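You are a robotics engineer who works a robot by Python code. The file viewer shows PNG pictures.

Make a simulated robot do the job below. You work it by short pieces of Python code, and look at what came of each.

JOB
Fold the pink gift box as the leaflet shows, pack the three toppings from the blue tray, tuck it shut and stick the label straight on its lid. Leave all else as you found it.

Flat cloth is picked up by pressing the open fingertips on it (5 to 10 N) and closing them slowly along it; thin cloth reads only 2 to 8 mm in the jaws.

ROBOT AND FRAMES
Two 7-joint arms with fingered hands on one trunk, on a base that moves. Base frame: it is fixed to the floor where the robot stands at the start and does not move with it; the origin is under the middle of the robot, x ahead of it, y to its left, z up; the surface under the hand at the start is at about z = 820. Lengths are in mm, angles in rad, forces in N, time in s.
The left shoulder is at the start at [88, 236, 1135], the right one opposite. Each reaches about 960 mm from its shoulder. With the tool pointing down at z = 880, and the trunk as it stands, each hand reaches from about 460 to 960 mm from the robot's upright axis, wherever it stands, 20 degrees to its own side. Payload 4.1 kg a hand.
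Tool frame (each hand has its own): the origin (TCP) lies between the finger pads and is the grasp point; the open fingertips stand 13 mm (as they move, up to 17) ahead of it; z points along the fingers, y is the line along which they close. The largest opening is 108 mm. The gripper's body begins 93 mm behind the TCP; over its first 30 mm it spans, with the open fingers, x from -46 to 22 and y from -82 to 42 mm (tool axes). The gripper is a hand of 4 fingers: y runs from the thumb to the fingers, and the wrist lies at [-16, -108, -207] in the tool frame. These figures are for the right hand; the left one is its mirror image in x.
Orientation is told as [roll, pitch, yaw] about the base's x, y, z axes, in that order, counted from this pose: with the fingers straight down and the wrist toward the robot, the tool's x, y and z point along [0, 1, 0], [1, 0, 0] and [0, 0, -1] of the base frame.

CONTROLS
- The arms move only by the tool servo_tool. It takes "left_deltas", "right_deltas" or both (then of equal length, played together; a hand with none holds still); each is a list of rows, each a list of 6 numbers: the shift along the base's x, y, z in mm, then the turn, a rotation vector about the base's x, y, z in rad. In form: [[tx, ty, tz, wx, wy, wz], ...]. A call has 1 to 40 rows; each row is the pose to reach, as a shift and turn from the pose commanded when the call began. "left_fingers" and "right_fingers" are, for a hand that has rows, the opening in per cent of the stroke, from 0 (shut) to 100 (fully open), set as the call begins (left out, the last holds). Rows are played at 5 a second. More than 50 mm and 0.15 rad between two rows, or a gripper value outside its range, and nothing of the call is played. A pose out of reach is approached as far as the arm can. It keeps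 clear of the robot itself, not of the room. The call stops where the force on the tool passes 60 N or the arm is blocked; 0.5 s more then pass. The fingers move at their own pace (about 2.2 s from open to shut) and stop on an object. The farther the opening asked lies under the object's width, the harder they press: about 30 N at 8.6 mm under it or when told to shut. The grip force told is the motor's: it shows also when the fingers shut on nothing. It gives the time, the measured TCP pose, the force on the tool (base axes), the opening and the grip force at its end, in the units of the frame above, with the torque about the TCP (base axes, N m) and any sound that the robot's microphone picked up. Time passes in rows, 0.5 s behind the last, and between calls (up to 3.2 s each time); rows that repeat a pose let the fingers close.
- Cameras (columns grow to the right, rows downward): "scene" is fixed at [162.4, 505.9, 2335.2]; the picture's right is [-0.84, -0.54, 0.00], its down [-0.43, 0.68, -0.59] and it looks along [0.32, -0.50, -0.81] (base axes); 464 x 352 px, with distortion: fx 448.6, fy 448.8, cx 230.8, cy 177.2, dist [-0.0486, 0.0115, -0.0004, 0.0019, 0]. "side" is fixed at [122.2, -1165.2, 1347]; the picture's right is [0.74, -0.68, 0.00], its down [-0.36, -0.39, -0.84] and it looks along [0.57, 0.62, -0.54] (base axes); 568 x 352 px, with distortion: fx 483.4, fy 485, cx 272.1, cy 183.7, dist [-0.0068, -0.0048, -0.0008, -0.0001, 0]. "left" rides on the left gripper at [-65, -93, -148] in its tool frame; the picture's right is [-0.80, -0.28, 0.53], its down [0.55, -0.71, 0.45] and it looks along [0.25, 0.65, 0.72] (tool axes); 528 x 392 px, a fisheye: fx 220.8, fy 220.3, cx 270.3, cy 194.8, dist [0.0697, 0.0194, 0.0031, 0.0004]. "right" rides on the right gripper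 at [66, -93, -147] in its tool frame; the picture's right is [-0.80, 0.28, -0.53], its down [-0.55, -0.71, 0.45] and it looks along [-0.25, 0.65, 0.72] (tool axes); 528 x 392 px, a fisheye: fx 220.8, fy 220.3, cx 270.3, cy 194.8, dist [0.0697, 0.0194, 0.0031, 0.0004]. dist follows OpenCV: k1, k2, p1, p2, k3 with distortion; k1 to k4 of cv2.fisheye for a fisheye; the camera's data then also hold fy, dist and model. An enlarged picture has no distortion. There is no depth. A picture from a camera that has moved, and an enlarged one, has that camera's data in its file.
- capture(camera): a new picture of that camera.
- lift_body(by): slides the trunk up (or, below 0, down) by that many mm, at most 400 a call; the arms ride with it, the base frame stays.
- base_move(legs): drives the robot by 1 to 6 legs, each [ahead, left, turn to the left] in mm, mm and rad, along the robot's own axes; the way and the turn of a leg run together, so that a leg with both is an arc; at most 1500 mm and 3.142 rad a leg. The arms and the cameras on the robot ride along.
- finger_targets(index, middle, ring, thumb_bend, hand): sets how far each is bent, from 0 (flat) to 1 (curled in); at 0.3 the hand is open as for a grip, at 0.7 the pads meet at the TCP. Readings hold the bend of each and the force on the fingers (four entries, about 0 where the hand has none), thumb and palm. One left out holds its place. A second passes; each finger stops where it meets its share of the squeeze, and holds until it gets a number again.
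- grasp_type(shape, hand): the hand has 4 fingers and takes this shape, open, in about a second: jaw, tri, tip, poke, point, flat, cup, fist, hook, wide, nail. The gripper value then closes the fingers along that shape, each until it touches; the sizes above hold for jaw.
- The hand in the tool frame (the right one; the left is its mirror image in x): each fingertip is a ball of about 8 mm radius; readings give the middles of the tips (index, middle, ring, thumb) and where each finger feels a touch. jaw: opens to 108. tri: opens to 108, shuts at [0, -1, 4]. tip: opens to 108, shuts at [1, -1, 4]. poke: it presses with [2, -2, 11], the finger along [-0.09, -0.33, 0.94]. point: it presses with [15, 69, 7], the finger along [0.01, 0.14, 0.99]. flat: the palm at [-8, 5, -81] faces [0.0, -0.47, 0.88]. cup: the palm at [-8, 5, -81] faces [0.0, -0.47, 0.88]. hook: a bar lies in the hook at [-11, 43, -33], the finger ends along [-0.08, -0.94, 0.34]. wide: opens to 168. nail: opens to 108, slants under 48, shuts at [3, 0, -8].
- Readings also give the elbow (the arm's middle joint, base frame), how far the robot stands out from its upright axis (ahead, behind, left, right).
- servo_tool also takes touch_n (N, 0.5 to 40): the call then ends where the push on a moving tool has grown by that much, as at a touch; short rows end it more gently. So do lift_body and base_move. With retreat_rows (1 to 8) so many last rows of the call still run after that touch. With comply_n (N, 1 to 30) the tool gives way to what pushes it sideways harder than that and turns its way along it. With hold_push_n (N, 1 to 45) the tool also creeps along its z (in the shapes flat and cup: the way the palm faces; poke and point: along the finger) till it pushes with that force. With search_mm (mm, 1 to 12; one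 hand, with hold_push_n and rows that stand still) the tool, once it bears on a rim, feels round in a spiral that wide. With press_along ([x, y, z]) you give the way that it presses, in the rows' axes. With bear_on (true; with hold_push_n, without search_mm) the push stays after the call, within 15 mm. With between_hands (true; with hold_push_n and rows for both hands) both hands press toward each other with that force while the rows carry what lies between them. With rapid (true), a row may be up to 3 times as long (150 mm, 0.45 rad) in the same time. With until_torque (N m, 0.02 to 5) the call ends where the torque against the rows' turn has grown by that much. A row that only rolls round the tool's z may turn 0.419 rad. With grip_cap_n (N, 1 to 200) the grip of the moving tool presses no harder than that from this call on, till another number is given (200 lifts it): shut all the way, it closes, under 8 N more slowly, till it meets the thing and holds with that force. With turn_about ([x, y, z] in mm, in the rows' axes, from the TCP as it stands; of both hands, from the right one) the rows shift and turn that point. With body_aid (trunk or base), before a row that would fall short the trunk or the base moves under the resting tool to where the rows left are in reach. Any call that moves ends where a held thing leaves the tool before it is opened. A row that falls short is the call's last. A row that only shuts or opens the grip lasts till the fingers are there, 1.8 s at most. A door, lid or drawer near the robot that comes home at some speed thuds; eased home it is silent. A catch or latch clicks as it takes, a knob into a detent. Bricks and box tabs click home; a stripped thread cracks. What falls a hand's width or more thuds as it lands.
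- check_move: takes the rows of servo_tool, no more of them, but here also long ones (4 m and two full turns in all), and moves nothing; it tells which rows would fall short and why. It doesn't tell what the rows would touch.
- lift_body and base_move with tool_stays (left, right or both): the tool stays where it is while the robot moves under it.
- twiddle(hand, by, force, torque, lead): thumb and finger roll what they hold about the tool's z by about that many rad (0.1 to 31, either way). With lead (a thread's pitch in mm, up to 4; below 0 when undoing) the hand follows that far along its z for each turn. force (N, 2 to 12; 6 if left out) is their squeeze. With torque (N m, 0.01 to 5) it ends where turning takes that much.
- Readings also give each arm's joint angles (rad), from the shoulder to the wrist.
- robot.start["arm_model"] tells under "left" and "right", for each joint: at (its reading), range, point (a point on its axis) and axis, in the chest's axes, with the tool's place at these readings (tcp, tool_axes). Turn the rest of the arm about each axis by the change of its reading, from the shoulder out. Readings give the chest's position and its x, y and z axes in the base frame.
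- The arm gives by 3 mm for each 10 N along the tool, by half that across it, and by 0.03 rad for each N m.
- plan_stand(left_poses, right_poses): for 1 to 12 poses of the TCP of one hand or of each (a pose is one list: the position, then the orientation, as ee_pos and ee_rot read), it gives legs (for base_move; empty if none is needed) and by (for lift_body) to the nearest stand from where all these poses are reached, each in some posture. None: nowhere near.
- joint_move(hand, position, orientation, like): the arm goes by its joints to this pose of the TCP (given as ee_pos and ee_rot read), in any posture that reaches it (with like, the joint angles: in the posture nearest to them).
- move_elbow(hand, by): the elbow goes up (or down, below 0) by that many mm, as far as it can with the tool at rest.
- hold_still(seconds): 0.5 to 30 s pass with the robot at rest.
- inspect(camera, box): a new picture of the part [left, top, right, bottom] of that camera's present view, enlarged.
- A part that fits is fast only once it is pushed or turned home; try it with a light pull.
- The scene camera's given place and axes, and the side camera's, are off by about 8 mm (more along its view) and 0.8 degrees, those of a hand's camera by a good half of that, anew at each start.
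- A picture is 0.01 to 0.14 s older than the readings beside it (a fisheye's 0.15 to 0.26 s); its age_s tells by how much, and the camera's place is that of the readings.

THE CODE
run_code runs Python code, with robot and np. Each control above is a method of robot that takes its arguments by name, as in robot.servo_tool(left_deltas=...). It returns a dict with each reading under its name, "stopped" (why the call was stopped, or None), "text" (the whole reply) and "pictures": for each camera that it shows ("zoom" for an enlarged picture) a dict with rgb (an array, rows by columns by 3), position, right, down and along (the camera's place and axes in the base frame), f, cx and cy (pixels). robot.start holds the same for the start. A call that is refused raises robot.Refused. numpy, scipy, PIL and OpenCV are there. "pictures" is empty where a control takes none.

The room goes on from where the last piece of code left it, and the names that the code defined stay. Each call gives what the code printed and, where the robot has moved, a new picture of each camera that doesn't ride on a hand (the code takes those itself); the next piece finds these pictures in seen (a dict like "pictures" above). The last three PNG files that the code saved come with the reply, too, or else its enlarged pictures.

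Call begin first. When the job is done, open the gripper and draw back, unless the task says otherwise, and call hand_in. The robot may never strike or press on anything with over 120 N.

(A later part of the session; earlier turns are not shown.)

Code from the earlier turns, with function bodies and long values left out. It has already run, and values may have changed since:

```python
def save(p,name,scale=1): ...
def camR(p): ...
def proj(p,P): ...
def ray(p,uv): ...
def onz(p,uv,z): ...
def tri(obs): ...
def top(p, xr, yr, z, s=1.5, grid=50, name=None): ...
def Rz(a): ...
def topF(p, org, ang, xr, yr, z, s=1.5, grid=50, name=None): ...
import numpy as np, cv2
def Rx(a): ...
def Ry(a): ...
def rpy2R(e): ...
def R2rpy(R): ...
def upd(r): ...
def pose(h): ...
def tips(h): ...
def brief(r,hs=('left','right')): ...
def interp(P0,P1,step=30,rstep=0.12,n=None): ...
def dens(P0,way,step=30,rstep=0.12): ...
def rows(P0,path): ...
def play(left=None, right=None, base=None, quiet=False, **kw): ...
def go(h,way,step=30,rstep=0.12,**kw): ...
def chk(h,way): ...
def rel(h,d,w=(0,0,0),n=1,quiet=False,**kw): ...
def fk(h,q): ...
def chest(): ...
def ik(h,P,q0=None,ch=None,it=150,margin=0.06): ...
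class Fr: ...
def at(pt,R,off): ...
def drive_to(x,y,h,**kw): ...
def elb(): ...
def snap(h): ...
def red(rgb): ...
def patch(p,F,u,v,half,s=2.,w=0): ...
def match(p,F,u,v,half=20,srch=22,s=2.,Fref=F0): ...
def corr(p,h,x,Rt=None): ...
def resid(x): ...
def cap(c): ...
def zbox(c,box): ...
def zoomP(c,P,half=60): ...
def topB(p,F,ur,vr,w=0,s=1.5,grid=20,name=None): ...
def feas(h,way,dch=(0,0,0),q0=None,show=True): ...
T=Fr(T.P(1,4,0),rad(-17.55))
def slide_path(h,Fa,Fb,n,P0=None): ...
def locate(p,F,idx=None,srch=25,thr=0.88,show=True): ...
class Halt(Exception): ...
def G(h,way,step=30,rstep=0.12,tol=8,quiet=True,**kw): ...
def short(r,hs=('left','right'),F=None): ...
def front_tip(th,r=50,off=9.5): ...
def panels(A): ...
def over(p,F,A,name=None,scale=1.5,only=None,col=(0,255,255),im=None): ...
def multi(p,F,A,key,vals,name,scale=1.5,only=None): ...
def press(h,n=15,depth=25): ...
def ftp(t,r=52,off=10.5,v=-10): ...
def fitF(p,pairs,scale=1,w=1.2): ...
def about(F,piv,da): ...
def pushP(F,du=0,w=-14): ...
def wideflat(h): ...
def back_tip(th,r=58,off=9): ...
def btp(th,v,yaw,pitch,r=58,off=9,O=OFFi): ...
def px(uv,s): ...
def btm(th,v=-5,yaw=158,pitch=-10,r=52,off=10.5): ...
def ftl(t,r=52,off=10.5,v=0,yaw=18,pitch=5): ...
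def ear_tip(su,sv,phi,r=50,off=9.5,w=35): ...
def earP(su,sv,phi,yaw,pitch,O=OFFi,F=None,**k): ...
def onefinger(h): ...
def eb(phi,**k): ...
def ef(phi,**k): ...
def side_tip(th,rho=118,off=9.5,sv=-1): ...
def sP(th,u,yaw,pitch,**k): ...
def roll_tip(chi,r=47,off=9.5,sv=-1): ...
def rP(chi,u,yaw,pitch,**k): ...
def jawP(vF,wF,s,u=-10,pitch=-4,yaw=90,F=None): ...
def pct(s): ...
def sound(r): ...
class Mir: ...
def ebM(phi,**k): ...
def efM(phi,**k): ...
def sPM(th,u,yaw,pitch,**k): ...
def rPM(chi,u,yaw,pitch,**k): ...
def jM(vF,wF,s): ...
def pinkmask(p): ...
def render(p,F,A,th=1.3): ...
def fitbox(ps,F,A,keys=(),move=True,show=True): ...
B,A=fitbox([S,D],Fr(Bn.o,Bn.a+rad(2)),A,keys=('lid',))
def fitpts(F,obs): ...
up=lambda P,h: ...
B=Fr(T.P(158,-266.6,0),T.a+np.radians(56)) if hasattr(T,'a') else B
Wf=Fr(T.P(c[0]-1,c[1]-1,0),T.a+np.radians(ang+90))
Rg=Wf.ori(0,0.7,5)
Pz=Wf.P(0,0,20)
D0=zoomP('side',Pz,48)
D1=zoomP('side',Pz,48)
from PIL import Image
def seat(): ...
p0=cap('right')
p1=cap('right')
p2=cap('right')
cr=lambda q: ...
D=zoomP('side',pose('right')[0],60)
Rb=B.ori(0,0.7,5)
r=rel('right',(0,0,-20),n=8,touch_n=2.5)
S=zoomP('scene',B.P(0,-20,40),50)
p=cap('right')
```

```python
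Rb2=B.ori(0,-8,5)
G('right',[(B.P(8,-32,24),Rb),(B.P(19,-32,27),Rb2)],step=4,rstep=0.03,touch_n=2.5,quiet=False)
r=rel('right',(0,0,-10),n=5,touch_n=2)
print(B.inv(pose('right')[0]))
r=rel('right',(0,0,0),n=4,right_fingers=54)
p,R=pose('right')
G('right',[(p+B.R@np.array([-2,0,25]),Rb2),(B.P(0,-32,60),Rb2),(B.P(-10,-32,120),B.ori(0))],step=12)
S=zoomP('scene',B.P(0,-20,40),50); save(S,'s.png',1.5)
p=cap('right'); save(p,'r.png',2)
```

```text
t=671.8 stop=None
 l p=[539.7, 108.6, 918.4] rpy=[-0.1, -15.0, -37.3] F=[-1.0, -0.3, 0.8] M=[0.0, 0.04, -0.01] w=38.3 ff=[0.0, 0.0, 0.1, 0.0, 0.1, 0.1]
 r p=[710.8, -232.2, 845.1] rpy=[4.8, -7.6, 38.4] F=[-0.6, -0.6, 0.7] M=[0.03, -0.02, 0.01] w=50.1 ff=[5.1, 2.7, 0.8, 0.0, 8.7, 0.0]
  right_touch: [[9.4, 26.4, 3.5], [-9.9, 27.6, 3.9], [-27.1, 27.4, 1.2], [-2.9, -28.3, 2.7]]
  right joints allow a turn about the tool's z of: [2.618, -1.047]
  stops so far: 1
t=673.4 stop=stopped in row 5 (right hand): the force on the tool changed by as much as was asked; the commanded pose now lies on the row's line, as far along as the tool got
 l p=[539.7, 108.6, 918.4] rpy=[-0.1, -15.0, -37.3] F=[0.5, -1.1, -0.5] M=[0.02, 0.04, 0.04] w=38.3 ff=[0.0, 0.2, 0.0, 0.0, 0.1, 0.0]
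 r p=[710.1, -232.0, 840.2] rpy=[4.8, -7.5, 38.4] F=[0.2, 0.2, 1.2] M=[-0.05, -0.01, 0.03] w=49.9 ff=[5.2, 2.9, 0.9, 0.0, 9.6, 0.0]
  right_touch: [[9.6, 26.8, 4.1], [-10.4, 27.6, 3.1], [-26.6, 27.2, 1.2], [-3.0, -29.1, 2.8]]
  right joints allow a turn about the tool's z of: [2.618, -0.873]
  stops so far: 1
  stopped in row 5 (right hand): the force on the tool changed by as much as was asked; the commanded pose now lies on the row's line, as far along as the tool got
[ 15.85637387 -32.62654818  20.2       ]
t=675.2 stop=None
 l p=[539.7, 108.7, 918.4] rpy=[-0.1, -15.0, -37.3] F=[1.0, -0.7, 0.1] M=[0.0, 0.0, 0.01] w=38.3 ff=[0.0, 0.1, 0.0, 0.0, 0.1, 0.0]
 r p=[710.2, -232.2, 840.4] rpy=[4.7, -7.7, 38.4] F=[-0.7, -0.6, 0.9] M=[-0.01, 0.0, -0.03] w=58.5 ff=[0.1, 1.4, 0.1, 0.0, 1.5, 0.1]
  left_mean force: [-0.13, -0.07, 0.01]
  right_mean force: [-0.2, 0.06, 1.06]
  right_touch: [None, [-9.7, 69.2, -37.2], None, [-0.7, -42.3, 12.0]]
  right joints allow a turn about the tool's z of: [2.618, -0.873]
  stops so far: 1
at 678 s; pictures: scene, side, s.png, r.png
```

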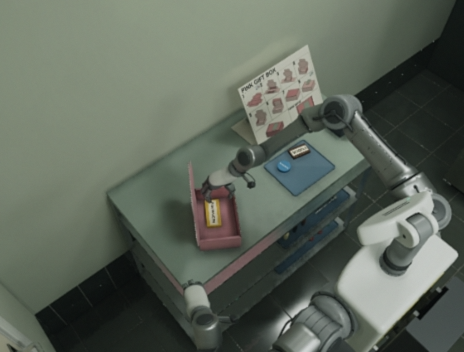

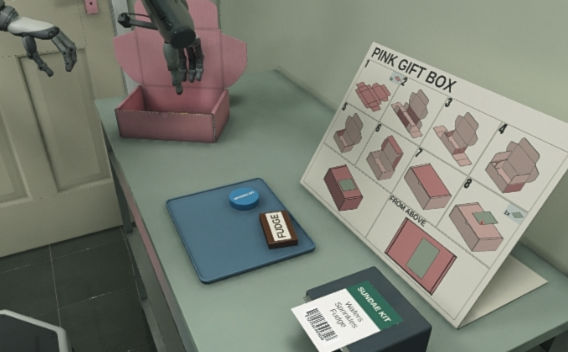

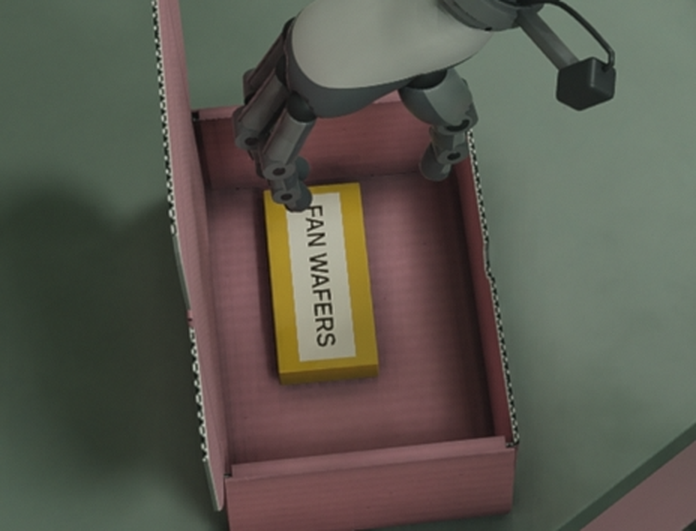

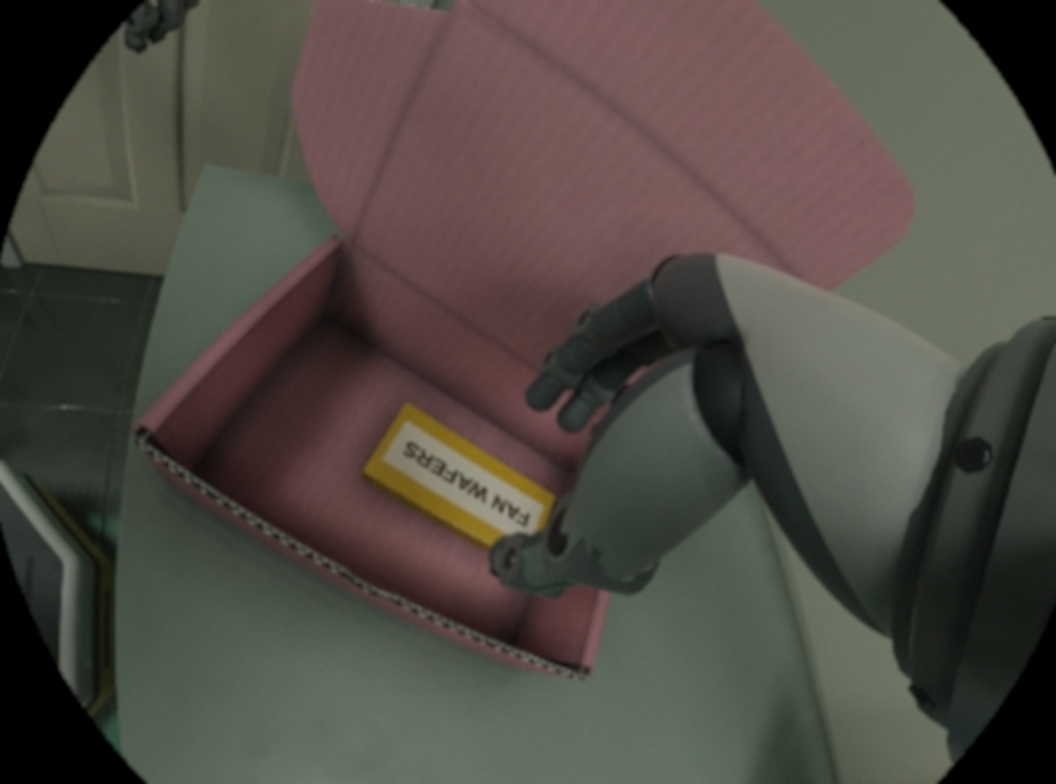

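```python
def refit(keys=()):
    global B,A
    S=zoomP('scene',B.P(20,0,100),65); D=zoomP('side',B.P(0,0,110),135)
    B,A=fitbox([S,D],B,A,keys=keys); return S,D
cs=[onz(S,px(b,1.5),820+17.5)[0] for b in ((264,189),(359,182),(378,367),(278,372))]
S2,D2=refit()
print([B.inv(q).round(0) for q in cs])
S=zoomP('scene',T.P(185,-700,10),30); save(S,'s.png',1.5)
D=zoomP('side',T.P(185,-700,10),55); save(D,'d.png',1.5)
```

```text
T [ 161.  -263.5    0. ] ang 57.3 {}
[array([ 39., -94.,  18.]), array([-16., -92.,  18.]), array([-12.,  29.,  18.]), array([43., 25., 18.])]
at 678 s; pictures: s.png, d.png
```

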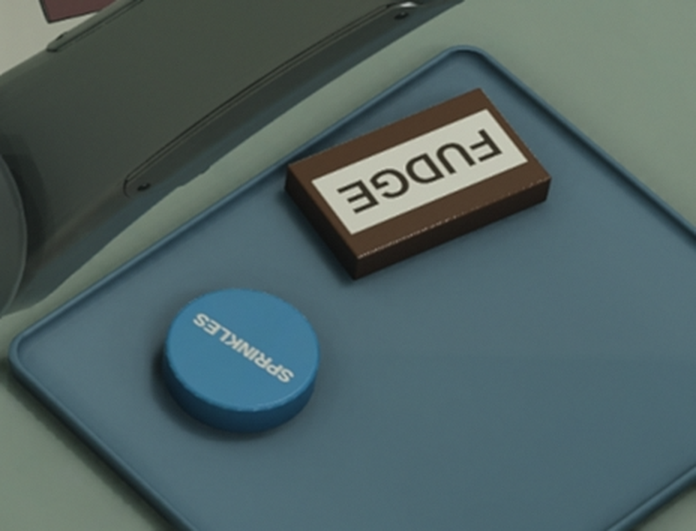

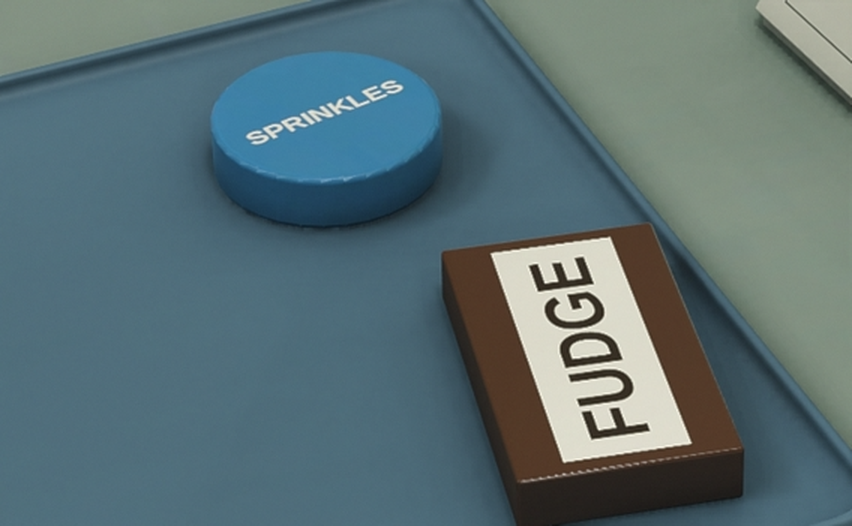

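```python
cS=T.inv(onz(S,px((242,350),1.5),838.5)[0]); cD=T.inv(onz(D,px((326,117),1.5),838.5)[0]); print(cS,cD, T.inv(tri([(S,px((242,350),1.5)),(D,px((326,117),1.5))])[0]))
print('rim',[T.inv(onz(S,px(b,1.5),827)[0]).round(0) for b in ((30,332),(240,190),(440,53))])
Fc=[T.inv(tri([(S,px(a_,1.5)),(D,px(b_,1.5))])[0]) for a_,b_ in (((286,167),(652,223)),((480,88),(744,449)),((551,179),(519,481)),((355,258),(442,253)))]
print(np.round(Fc,1))
Sf=Fr(T.P((cS[0]+cD[0])/2-0.5,(cS[1]+cD[1])/2-1,0),T.a+np.radians(72))
Rs=Sf.ori(0,0.3,3)
feas('right',[(Sf.P(0,2,110),Rs),(Sf.P(0,2,16),Rs),(B.P(-2,66,97),B.ori(0,0.3,3)),(B.P(-2,66,16),B.ori(0,0.3,3))])
```

```text
[ 181.5099257  -640.16278956   18.5       ] [ 182.24235981 -643.12097148   18.5       ] [ 182.63944749 -641.23460359   16.9935161 ]
rim [array([ 243., -594.,    7.]), array([ 241., -699.,    7.]), array([ 240., -804.,    7.])]
[[ 234.1 -713.9   16.3]
 [ 214.3 -796.4   16.7]
 [ 166.4 -784.9   16.6]
 [ 186.2 -702.9   16.2]]
  r [179.0, -642.0, 110.0] err 0 elbow [-117.0, -824.0, 475.0] wrist [172.0, -752.0, 317.0] q [1.5, 1.08, -2.14, 1.23, -0.17, 0.79, 1.49]
  r [179.0, -642.0, 16.0] err 0 elbow [-104.0, -811.0, 407.0] wrist [172.0, -752.0, 223.0] q [1.31, 0.98, -2.09, 1.1, -0.1, 0.74, 1.37]
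  r [104.0, -230.0, 97.0] err 0 elbow [-32.0, -564.0, 530.0] wrist [69.0, -334.0, 304.0] q [1.85, 0.41, -2.29, 1.6, 0.06, -0.06, 2.15]
  r [104.0, -230.0, 16.0] err 0 elbow [-21.0, -564.0, 453.0] wrist [69.0, -334.0, 222.0] q [1.66, 0.35, -2.27, 1.48, 0.01, -0.1, 2.1]
at 678 s; pictures: none, as the robot has not moved
```

```python
G('right',[(B.P(-120,-60,125),B.ori(5)),(Sf.P(0,2,110),Rs)],step=35,right_fingers=63)
G('right',[(Sf.P(0,2,34),Rs)],step=20,touch_n=4)
r=rel('right',(0,0,-20),n=7,touch_n=3,quiet=True)
r=rel('right',(0,0,0),n=5,hold_push_n=6)
print([Sf.inv(t).round(1) for t in tips('right')])
D=zoomP('side',Sf.P(0,0,20),50); save(D,'d.png',1.5)
S=zoomP('scene',Sf.P(0,0,20),30); save(S,'s.png',1.5)
p=cap('right'); save(p,'r.png',2)
```

```text
t=688.2 stop=None
 l p=[539.5, 108.4, 918.5] rpy=[0.0, -15.0, -37.3] F=[0.2, 0.3, 0.9] M=[0.0, -0.01, -0.01] w=38.3 ff=[0.0, 0.0, 0.1, 0.0, 0.0, 0.0]
 r p=[586.3, -580.2, 838.2] rpy=[3.0, -0.2, 54.5] F=[0.3, 0.9, 4.6] M=[0.14, -0.16, 0.01] w=67.8 ff=[0.0, 4.9, 0.0, 0.0, 0.0, 0.1]
  left_mean force: [-0.13, -0.1, 0.06]
  right_mean force: [0.05, 0.36, 5.07]
  right_touch: [None, [-14.0, 40.6, 13.3], None, None]
  right joints allow a turn about the tool's z of: [4.014, -0.873]
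  stops so far: 1
[array([43.8, 10.2, 15.2]), array([42.9, -8.6, 13.6]), array([ 43.7, -25.9,  16.3]), array([-40.7,  -2. ,  14.8])]
at 688 s; pictures: scene, side, d.png, s.png, r.png
```

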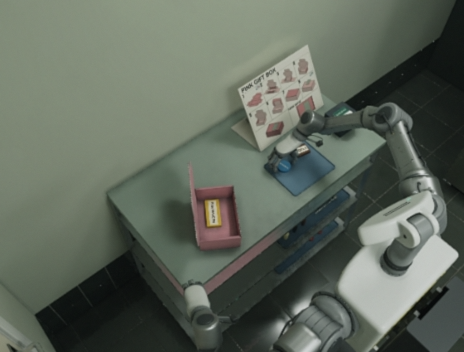

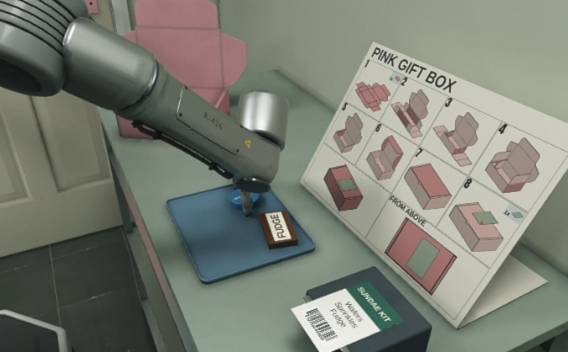

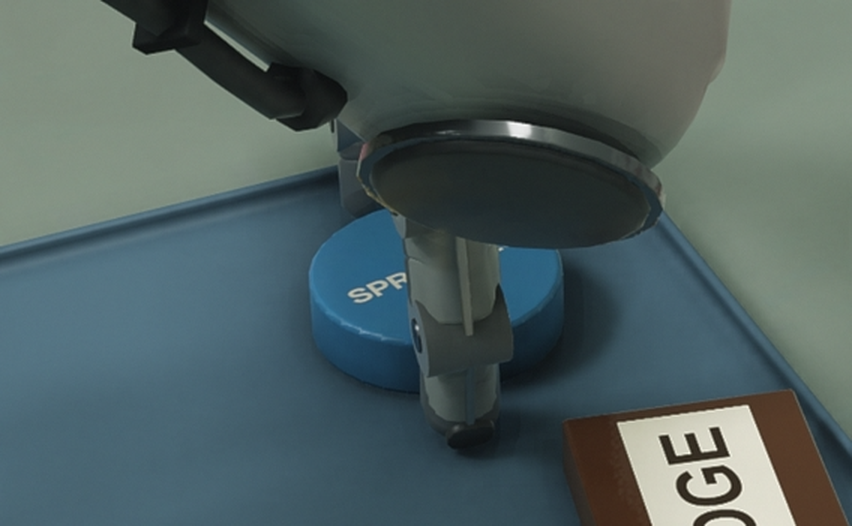

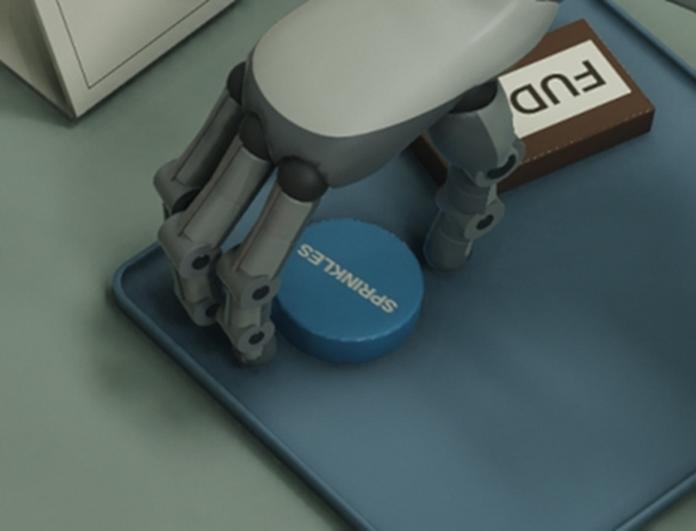

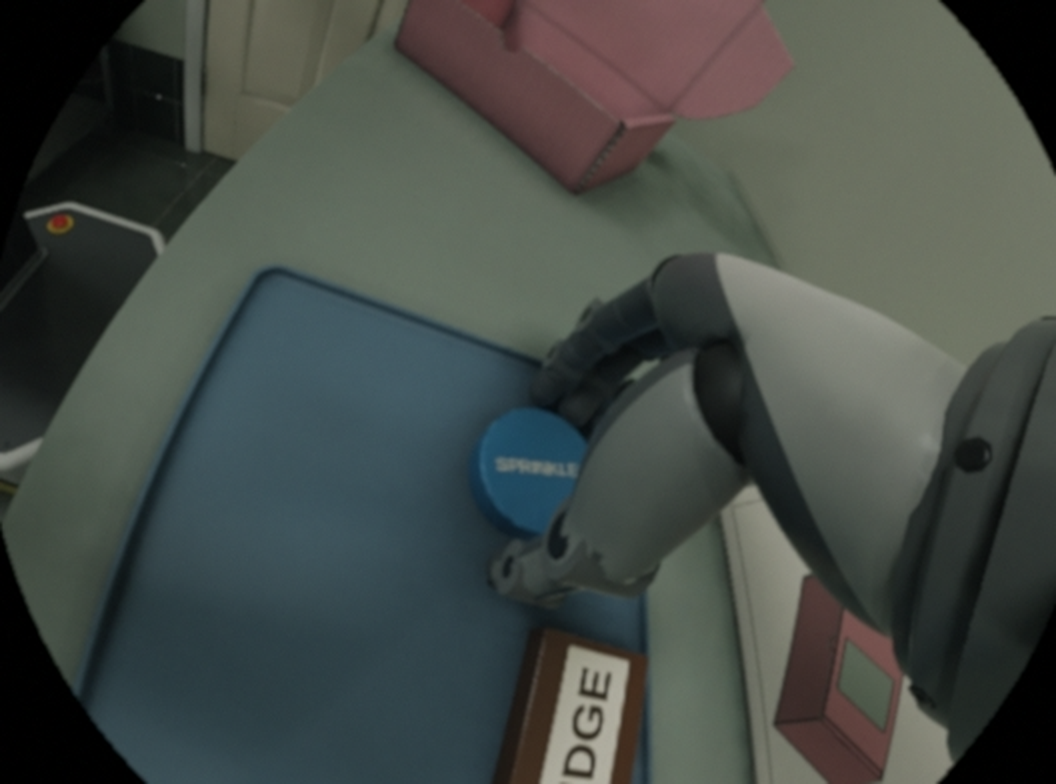

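```python
Rs=Sf.ori(0,-0.3,0)
G('right',[(Sf.P(0.5,1.5,19),Rs)])
r=rel('right',(0,0,0),n=5,hold_push_n=5,quiet=True)
print([Sf.inv(t).round(1) for t in tips('right')])
r=rel('right',(0,0,0),n=8,hold_push_n=5,right_fingers=37,grip_cap_n=10)
print([Sf.inv(t).round(1) for t in tips('right')])
r=rel('right',(0,0,14),n=3)
p0=cap('right')
r=robot.hold_still(seconds=3); upd(r); brief(r)
p1=cap('right')
cr=lambda q:q['rgb'][160:300,190:350]
Image.fromarray(np.hstack([cr(p0),cr(p1)])).resize((1280,560),Image.BICUBIC).save('r.png')
D=zoomP('side',Sf.P(0,0,30),45); save(D,'d.png',1.5)
S=zoomP('scene',Sf.P(0,0,30),25); save(S,'s.png',1.5)
```

```text
[array([43.4,  9.9, 13.3]), array([42.5, -8.9, 12.7]), array([ 43.3, -26.1,  16.4]), array([-41.1,  -2.2,  13.5])]
t=692.6 stop=None
 l p=[540.5, 107.1, 918.3] rpy=[0.0, -15.0, -37.3] F=[0.3, 0.2, 0.1] M=[0.0, 0.0, 0.01] w=38.3 ff=[0.0, 0.0, 0.0, 0.0, 0.0, 0.0]
 r p=[586.4, -580.7, 836.7] rpy=[0.1, -0.1, 54.4] F=[1.2, 1.7, 6.5] M=[0.16, 0.02, -0.12] w=51.4 ff=[7.4, 4.5, 0.0, 0.0, 9.4, 0.1]
  left_mean force: [0.13, 0.07, -0.06]
  right_mean force: [0.32, 1.72, 4.98]
  right_touch: [[10.9, 31.5, 8.0], [-10.6, 29.4, 4.4], None, [-3.1, -27.0, 4.1]]
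  right joints allow a turn about the tool's z of: [4.014, -1.047]
  stops so far: 1
[array([34.8,  9.3, 12.7]), array([35.5, -9.8, 12.7]), array([ 30.8, -26.6,  16.1]), array([-30.3,  -2.2,  14.6])]
t=693.7 stop=None
 l p=[540.6, 106.5, 918.4] rpy=[0.0, -15.0, -37.3] F=[0.2, -0.3, -1.0] M=[0.0, -0.03, 0.01] w=38.3 ff=[0.1, 0.0, 0.0, 0.1, 0.0, 0.1]
 r p=[585.2, -581.1, 849.2] rpy=[0.1, 0.2, 54.4] F=[0.4, -0.2, -0.4] M=[0.01, 0.03, -0.02] w=50.7 ff=[4.6, 3.7, 0.0, 0.1, 8.1, 0.0]
  right_touch: [[8.2, 27.3, 4.1], [-9.4, 29.2, 3.9], None, [-2.2, -26.1, 2.6]]
  right joints allow a turn about the tool's z of: [4.014, -1.222]
  stops so far: 1
t=696.7 stop=None
 l p=[540.6, 106.5, 918.4] rpy=[0.0, -15.0, -37.3] F=[0.0, 0.6, 0.5] M=[0.02, 0.01, -0.02] w=38.3 ff=[0.0, 0.1, 0.1, 0.0, 0.1, 0.1]
 r p=[585.3, -580.8, 849.1] rpy=[0.1, 0.2, 54.4] F=[1.0, -0.5, 0.2] M=[0.03, 0.03, 0.0] w=50.5 ff=[4.3, 3.4, 0.1, 0.1, 7.7, 0.0]
  left_mean force: [0.11, -0.09, 0.09]
  right_mean force: [-0.06, -0.14, -0.63]
  right_touch: [[7.6, 27.1, 4.6], [-9.4, 28.7, 4.5], None, [-3.5, -26.2, 2.9]]
  stops so far: 1
at 697 s; pictures: scene, side, r.png, d.png, s.png
```

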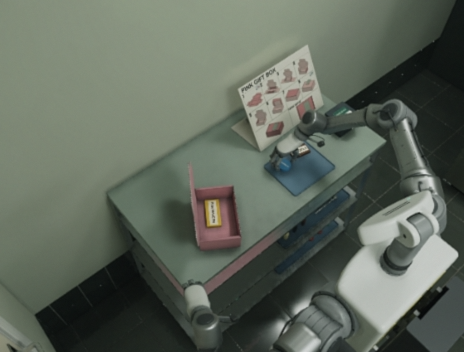

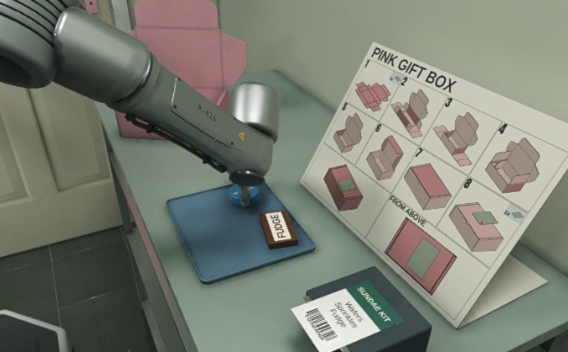

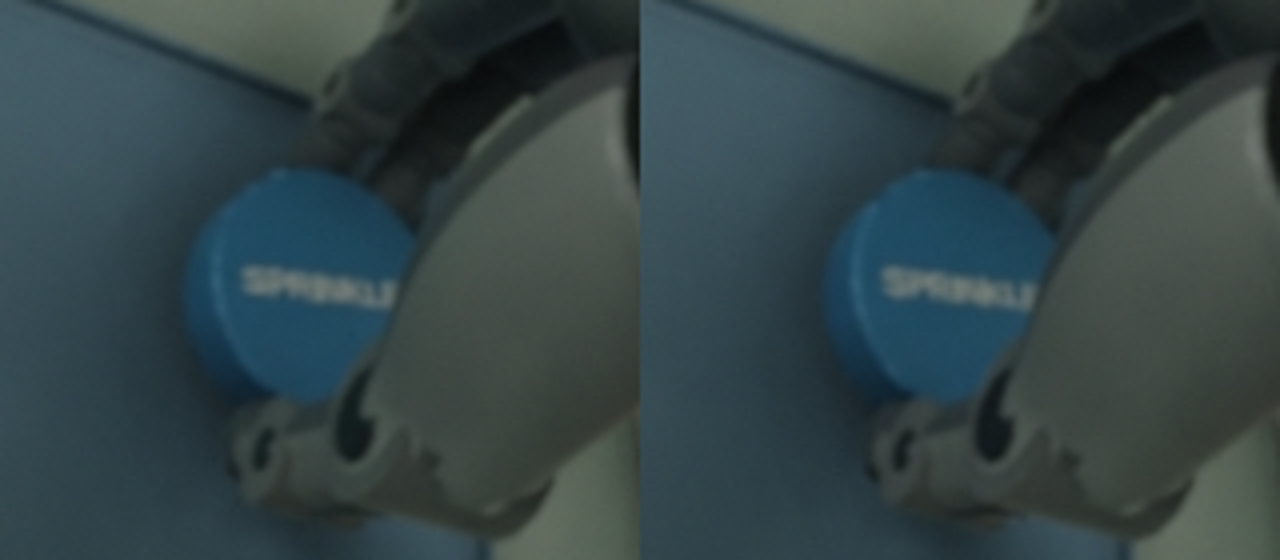

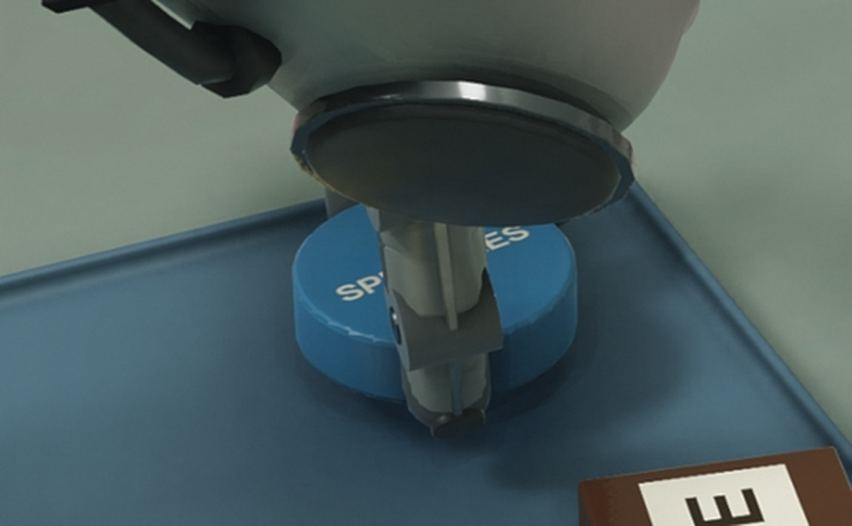

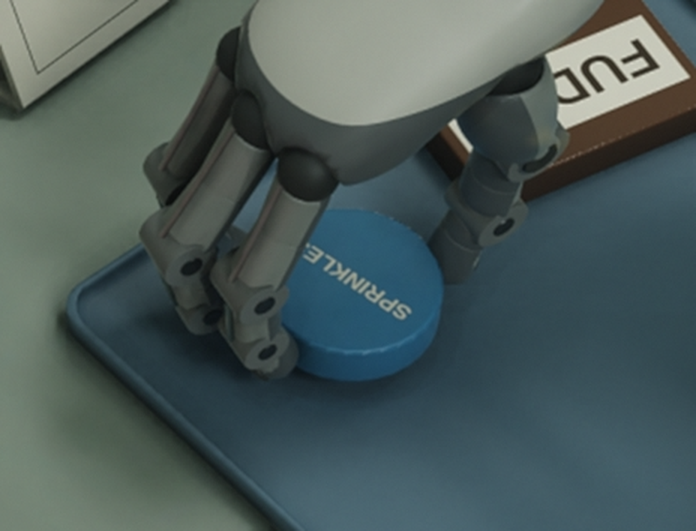

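```python
Rb=B.ori(0,-0.3,0)
G('right',[(B.P(-160,-50,32),Rb)],step=10,rstep=0.03,quiet=False)
p2=cap('right')
G('right',[(B.P(-150,-45,96),Rb)],step=9,rstep=0.03,quiet=False)
p3=cap('right')
Image.fromarray(np.hstack([cr(p1),cr(p2),cr(p3)])).resize((1440,420),Image.BICUBIC).save('r.png')
```

```text
t=701.8 stop=None
 l p=[539.9, 109.5, 919.0] rpy=[-0.1, -15.0, -37.3] F=[0.0, -0.2, 0.3] M=[-0.03, -0.02, 0.02] w=38.3 ff=[0.0, 0.0, 0.0, 0.0, 0.0, 0.1]
 r p=[590.1, -353.8, 851.7] rpy=[0.1, -0.2, 40.0] F=[0.7, -0.6, -0.5] M=[0.01, 0.0, 0.01] w=49.8 ff=[4.7, 3.5, 0.0, 0.0, 8.2, 0.1]
  right_touch: [[8.2, 27.3, 4.6], [-8.7, 29.4, 4.0], None, [-3.0, -26.9, 2.8]]
  right joints allow a turn about the tool's z of: [2.443, -6.283]
  stops so far: 1
t=704.7 stop=None
 l p=[539.7, 109.2, 919.1] rpy=[0.0, -15.0, -37.3] F=[-0.6, -0.4, 0.1] M=[-0.04, 0.03, 0.02] w=38.3 ff=[0.0, 0.0, 0.0, 0.0, 0.0, 0.0]
 r p=[594.0, -344.9, 915.9] rpy=[0.1, -0.6, 39.5] F=[-0.4, 0.4, -0.5] M=[0.02, 0.01, -0.01] w=49.2 ff=[4.1, 3.5, 0.0, 0.0, 7.5, 0.1]
  right_touch: [[7.9, 26.8, 4.0], [-8.5, 29.2, 3.6], None, [-3.2, -26.3, 2.5]]
  right joints allow a turn about the tool's z of: [3.316, -6.283]
  stops so far: 1
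at 705 s; pictures: scene, side, r.png
```

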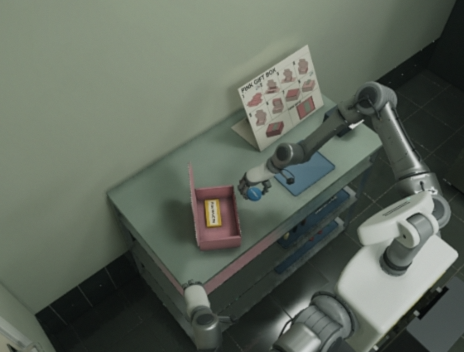

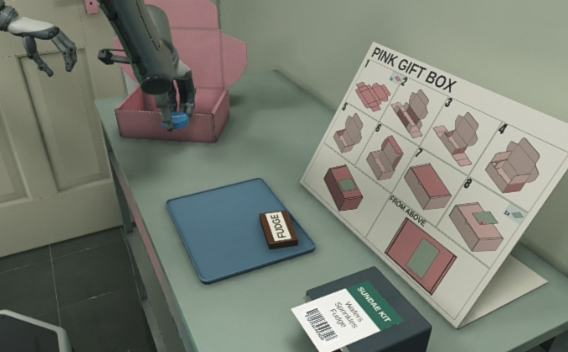

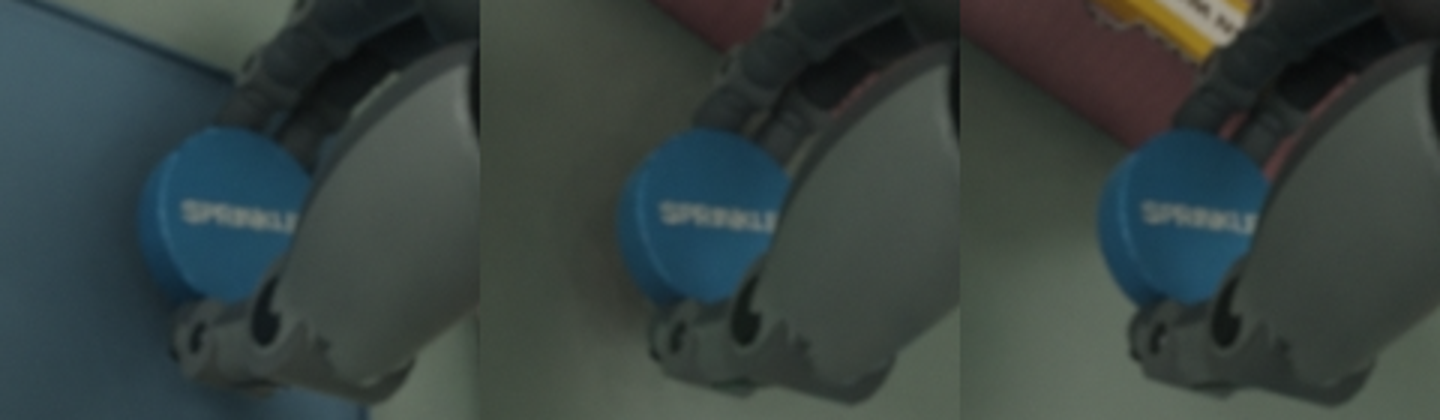

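```python
G('right',[(B.P(-40,0,97),Rb),(B.P(-2,68,97),Rb)],step=10,rstep=0.03,quiet=False)
G('right',[(B.P(-1,68,32),Rb)],step=8,touch_n=2.5,quiet=False)
r=rel('right',(0,0,-20),n=8,touch_n=2.5)
print(B.inv(pose('right')[0]))
r=rel('right',(0,0,0),n=4,right_fingers=54)
p,R=pose('right')
G('right',[(p+B.R@np.array([-1,0,25]),Rb),(B.P(-4,66,70),Rb),(B.P(-15,60,120),B.ori(0))],step=12)
S=zoomP('scene',B.P(0,0,40),50); save(S,'s.png',1.5)
p=cap('right'); save(p,'r.png',2)
```

```text
t=709.2 stop=None
 l p=[539.8, 109.9, 918.9] rpy=[-0.1, -15.0, -37.3] F=[-0.7, 0.7, -0.2] M=[0.01, 0.02, -0.01] w=38.3 ff=[0.1, 0.1, 0.0, 0.1, 0.1, 0.0]
 r p=[636.8, -164.9, 917.3] rpy=[-0.2, -0.2, 39.9] F=[0.0, -0.7, -0.2] M=[-0.01, -0.02, -0.02] w=49.3 ff=[4.3, 3.5, 0.1, 0.0, 7.6, 0.0]
  right_touch: [[7.2, 27.0, 4.2], [-9.0, 29.5, 4.3], None, [-2.9, -25.2, 2.7]]
  right joints allow a turn about the tool's z of: [1.047, -1.92]
  stops so far: 1
t=712.3 stop=None
 l p=[539.9, 109.6, 919.0] rpy=[-0.1, -15.0, -37.3] F=[0.7, 0.2, -0.8] M=[0.02, -0.01, -0.02] w=38.3 ff=[0.0, 0.0, 0.0, 0.1, 0.1, 0.0]
 r p=[635.8, -163.6, 852.5] rpy=[-0.2, -0.2, 39.9] F=[-0.2, -0.3, -0.9] M=[-0.02, 0.0, 0.0] w=49.6 ff=[4.2, 3.6, 0.1, 0.0, 7.6, 0.0]
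  right_touch: [[7.6, 27.9, 4.0], [-8.8, 29.3, 3.8], None, [-2.8, -25.8, 2.9]]
  right joints allow a turn about the tool's z of: [2.793, -1.745]
  stops so far: 1
t=714.5 stop=stopped in row 8 (right hand): the force on the tool changed by as much as was asked; the commanded pose now lies on the row's line, as far along as the tool got
 l p=[539.9, 109.6, 919.0] rpy=[-0.1, -15.0, -37.3] F=[0.3, -0.1, 0.7] M=[-0.01, 0.04, -0.01] w=38.3 ff=[0.1, 0.0, 0.0, 0.0, 0.0, 0.0]
 r p=[636.6, -161.3, 836.0] rpy=[-0.1, -0.2, 39.9] F=[0.1, 0.2, 0.4] M=[0.03, -0.04, -0.03] w=49.4 ff=[5.2, 4.0, 0.1, 0.0, 8.2, 0.1]
  right_touch: [[8.1, 27.7, 6.0], [-10.1, 29.2, 4.1], None, [-3.0, -26.3, 3.0]]
  right joints allow a turn about the tool's z of: [2.793, -1.571]
  stops so far: 1
  stopped in row 8 (right hand): the force on the tool changed by as much as was asked; the commanded pose now lies on the row's line, as far along as the tool got
[-0.35657298 69.26817395 16.        ]
t=716.3 stop=None
 l p=[539.8, 109.6, 919.1] rpy=[-0.1, -15.0, -37.3] F=[-0.2, 0.8, -0.3] M=[0.03, -0.05, 0.02] w=38.3 ff=[0.0, 0.0, 0.0, 0.0, 0.1, 0.0]
 r p=[636.4, -161.3, 836.0] rpy=[-0.2, -0.2, 39.9] F=[0.0, -1.2, 0.9] M=[-0.01, -0.02, 0.01] w=57.5 ff=[0.1, 0.1, 0.0, 0.0, 0.1, 0.0]
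  left_mean force: [-0.21, 0.03, 0.24]
  right_mean force: [0.02, 0.0, 0.16]
  right joints allow a turn about the tool's z of: [2.793, -1.571]
  stops so far: 1
at 719 s; pictures: scene, side, s.png, r.png
```

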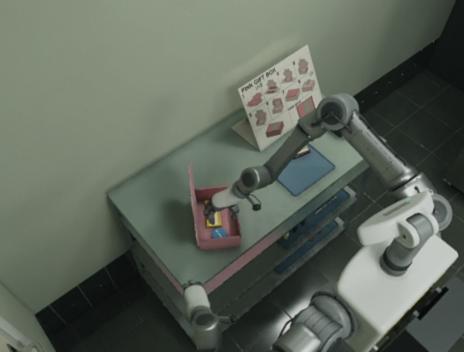

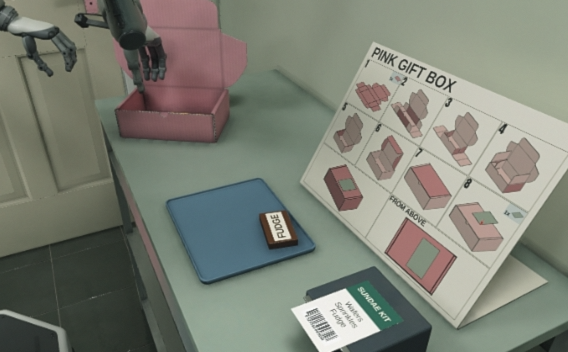

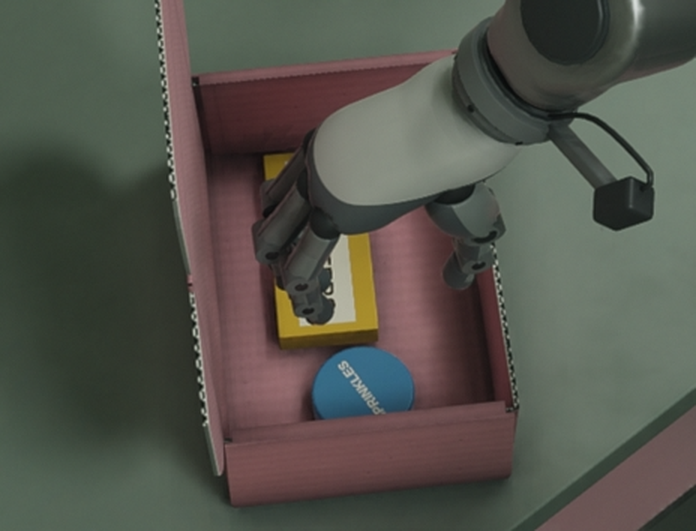

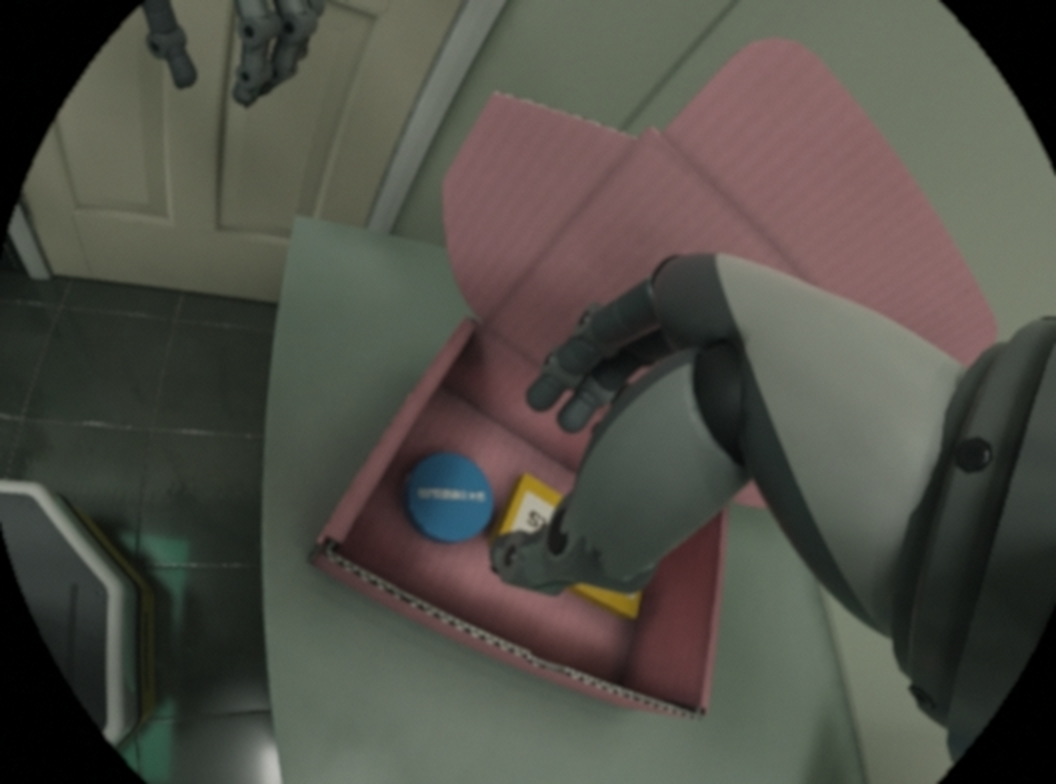

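```python
Ff=Fr(T.P(199.5,-750.5,0),T.a+np.radians(76.7))
Rf=Ff.ori(0,0,4)
feas('right',[(Ff.P(0,9,110),Rf),(Ff.P(0,9,16),Rf),(B.P(-160,-60,35),B.ori(-86,0,4)),(B.P(-36,-22,97),B.ori(-86,0,4)),(B.P(-36,-22,16),B.ori(-86,0,4)),(B.P(-12,-22,16),B.ori(-90,0,4))])
G('right',[(B.P(-140,-20,125),B.ori(5)),(Ff.P(0,9,110),Rf)],step=35,right_fingers=89)
G('right',[(Ff.P(0,9,36),Rf)],step=20,touch_n=4)
r=rel('right',(0,0,-22),n=7,touch_n=3,quiet=True)
r=rel('right',(0,0,0),n=5,hold_push_n=5)
print([Ff.inv(t).round(1) for t in tips('right')])
D=zoomP('side',Ff.P(0,0,20),60); save(D,'d.png',1.5)
S=zoomP('scene',Ff.P(0,0,20),30); save(S,'s.png',1.5)
p=cap('right'); save(p,'r.png',2)
```

```text
r [191.0, -748.0, 110.0] err 0 elbow [-113.0, -822.0, 448.0] wrist [196.0, -861.0, 315.0] q [1.43, 1.04, -2.24, 0.87, -0.0, 1.14, 1.24]
  r [191.0, -748.0, 16.0] err 0 elbow [-102.0, -801.0, 371.0] wrist [196.0, -861.0, 221.0] q [1.24, 0.91, -2.22, 0.67, 0.09, 1.14, 1.14]
  r [125.0, -431.0, 35.0] err 0 elbow [-37.0, -683.0, 434.0] wrist [16.0, -406.0, 240.0] q [1.51, 0.65, -2.01, 1.95, 0.72, -1.28, 2.5]
  r [160.0, -306.0, 97.0] err 0 elbow [-22.0, -577.0, 460.0] wrist [50.0, -281.0, 302.0] q [1.64, 0.41, -1.87, 1.73, 0.99, -1.33, 2.39]
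  r [160.0, -306.0, 16.0] err 0 elbow [-23.0, -563.0, 401.0] wrist [50.0, -281.0, 221.0] q [1.52, 0.32, -1.95, 1.61, 0.88, -1.27, 2.43]
  r [173.0, -285.0, 16.0] err 0 elbow [-26.0, -535.0, 393.0] wrist [65.0, -253.0, 221.0] q [1.52, 0.25, -1.92, 1.49, 0.95, -1.29, 2.42]
t=730.2 stop=None
 l p=[539.3, 107.5, 918.1] rpy=[0.0, -15.0, -37.3] F=[-0.1, 0.2, -0.3] M=[0.02, 0.03, -0.02] w=38.3 ff=[0.0, 0.0, 0.0, 0.0, 0.0, 0.0]
 r p=[561.9, -684.4, 839.1] rpy=[4.0, -0.4, 59.4] F=[-0.1, -0.3, 4.0] M=[0.2, -0.18, 0.02] w=97.6 ff=[0.1, 4.6, 0.0, 0.0, 0.1, 0.1]
  left_mean force: [0.04, 0.24, 0.33]
  right_mean force: [-0.49, 0.49, 3.32]
  right_touch: [None, [-13.7, 57.1, 13.0], None, None]
  right joints allow a turn about the tool's z of: [3.84, -0.175]
  stops so far: 1
[array([56.5, 20.6, 14.2]), array([55.6,  1.9, 14.3]), array([ 56.5, -16.2,  18.2]), array([-55.8,   3.5,  14.5])]
at 730 s; pictures: scene, side, d.png, s.png, r.png
```

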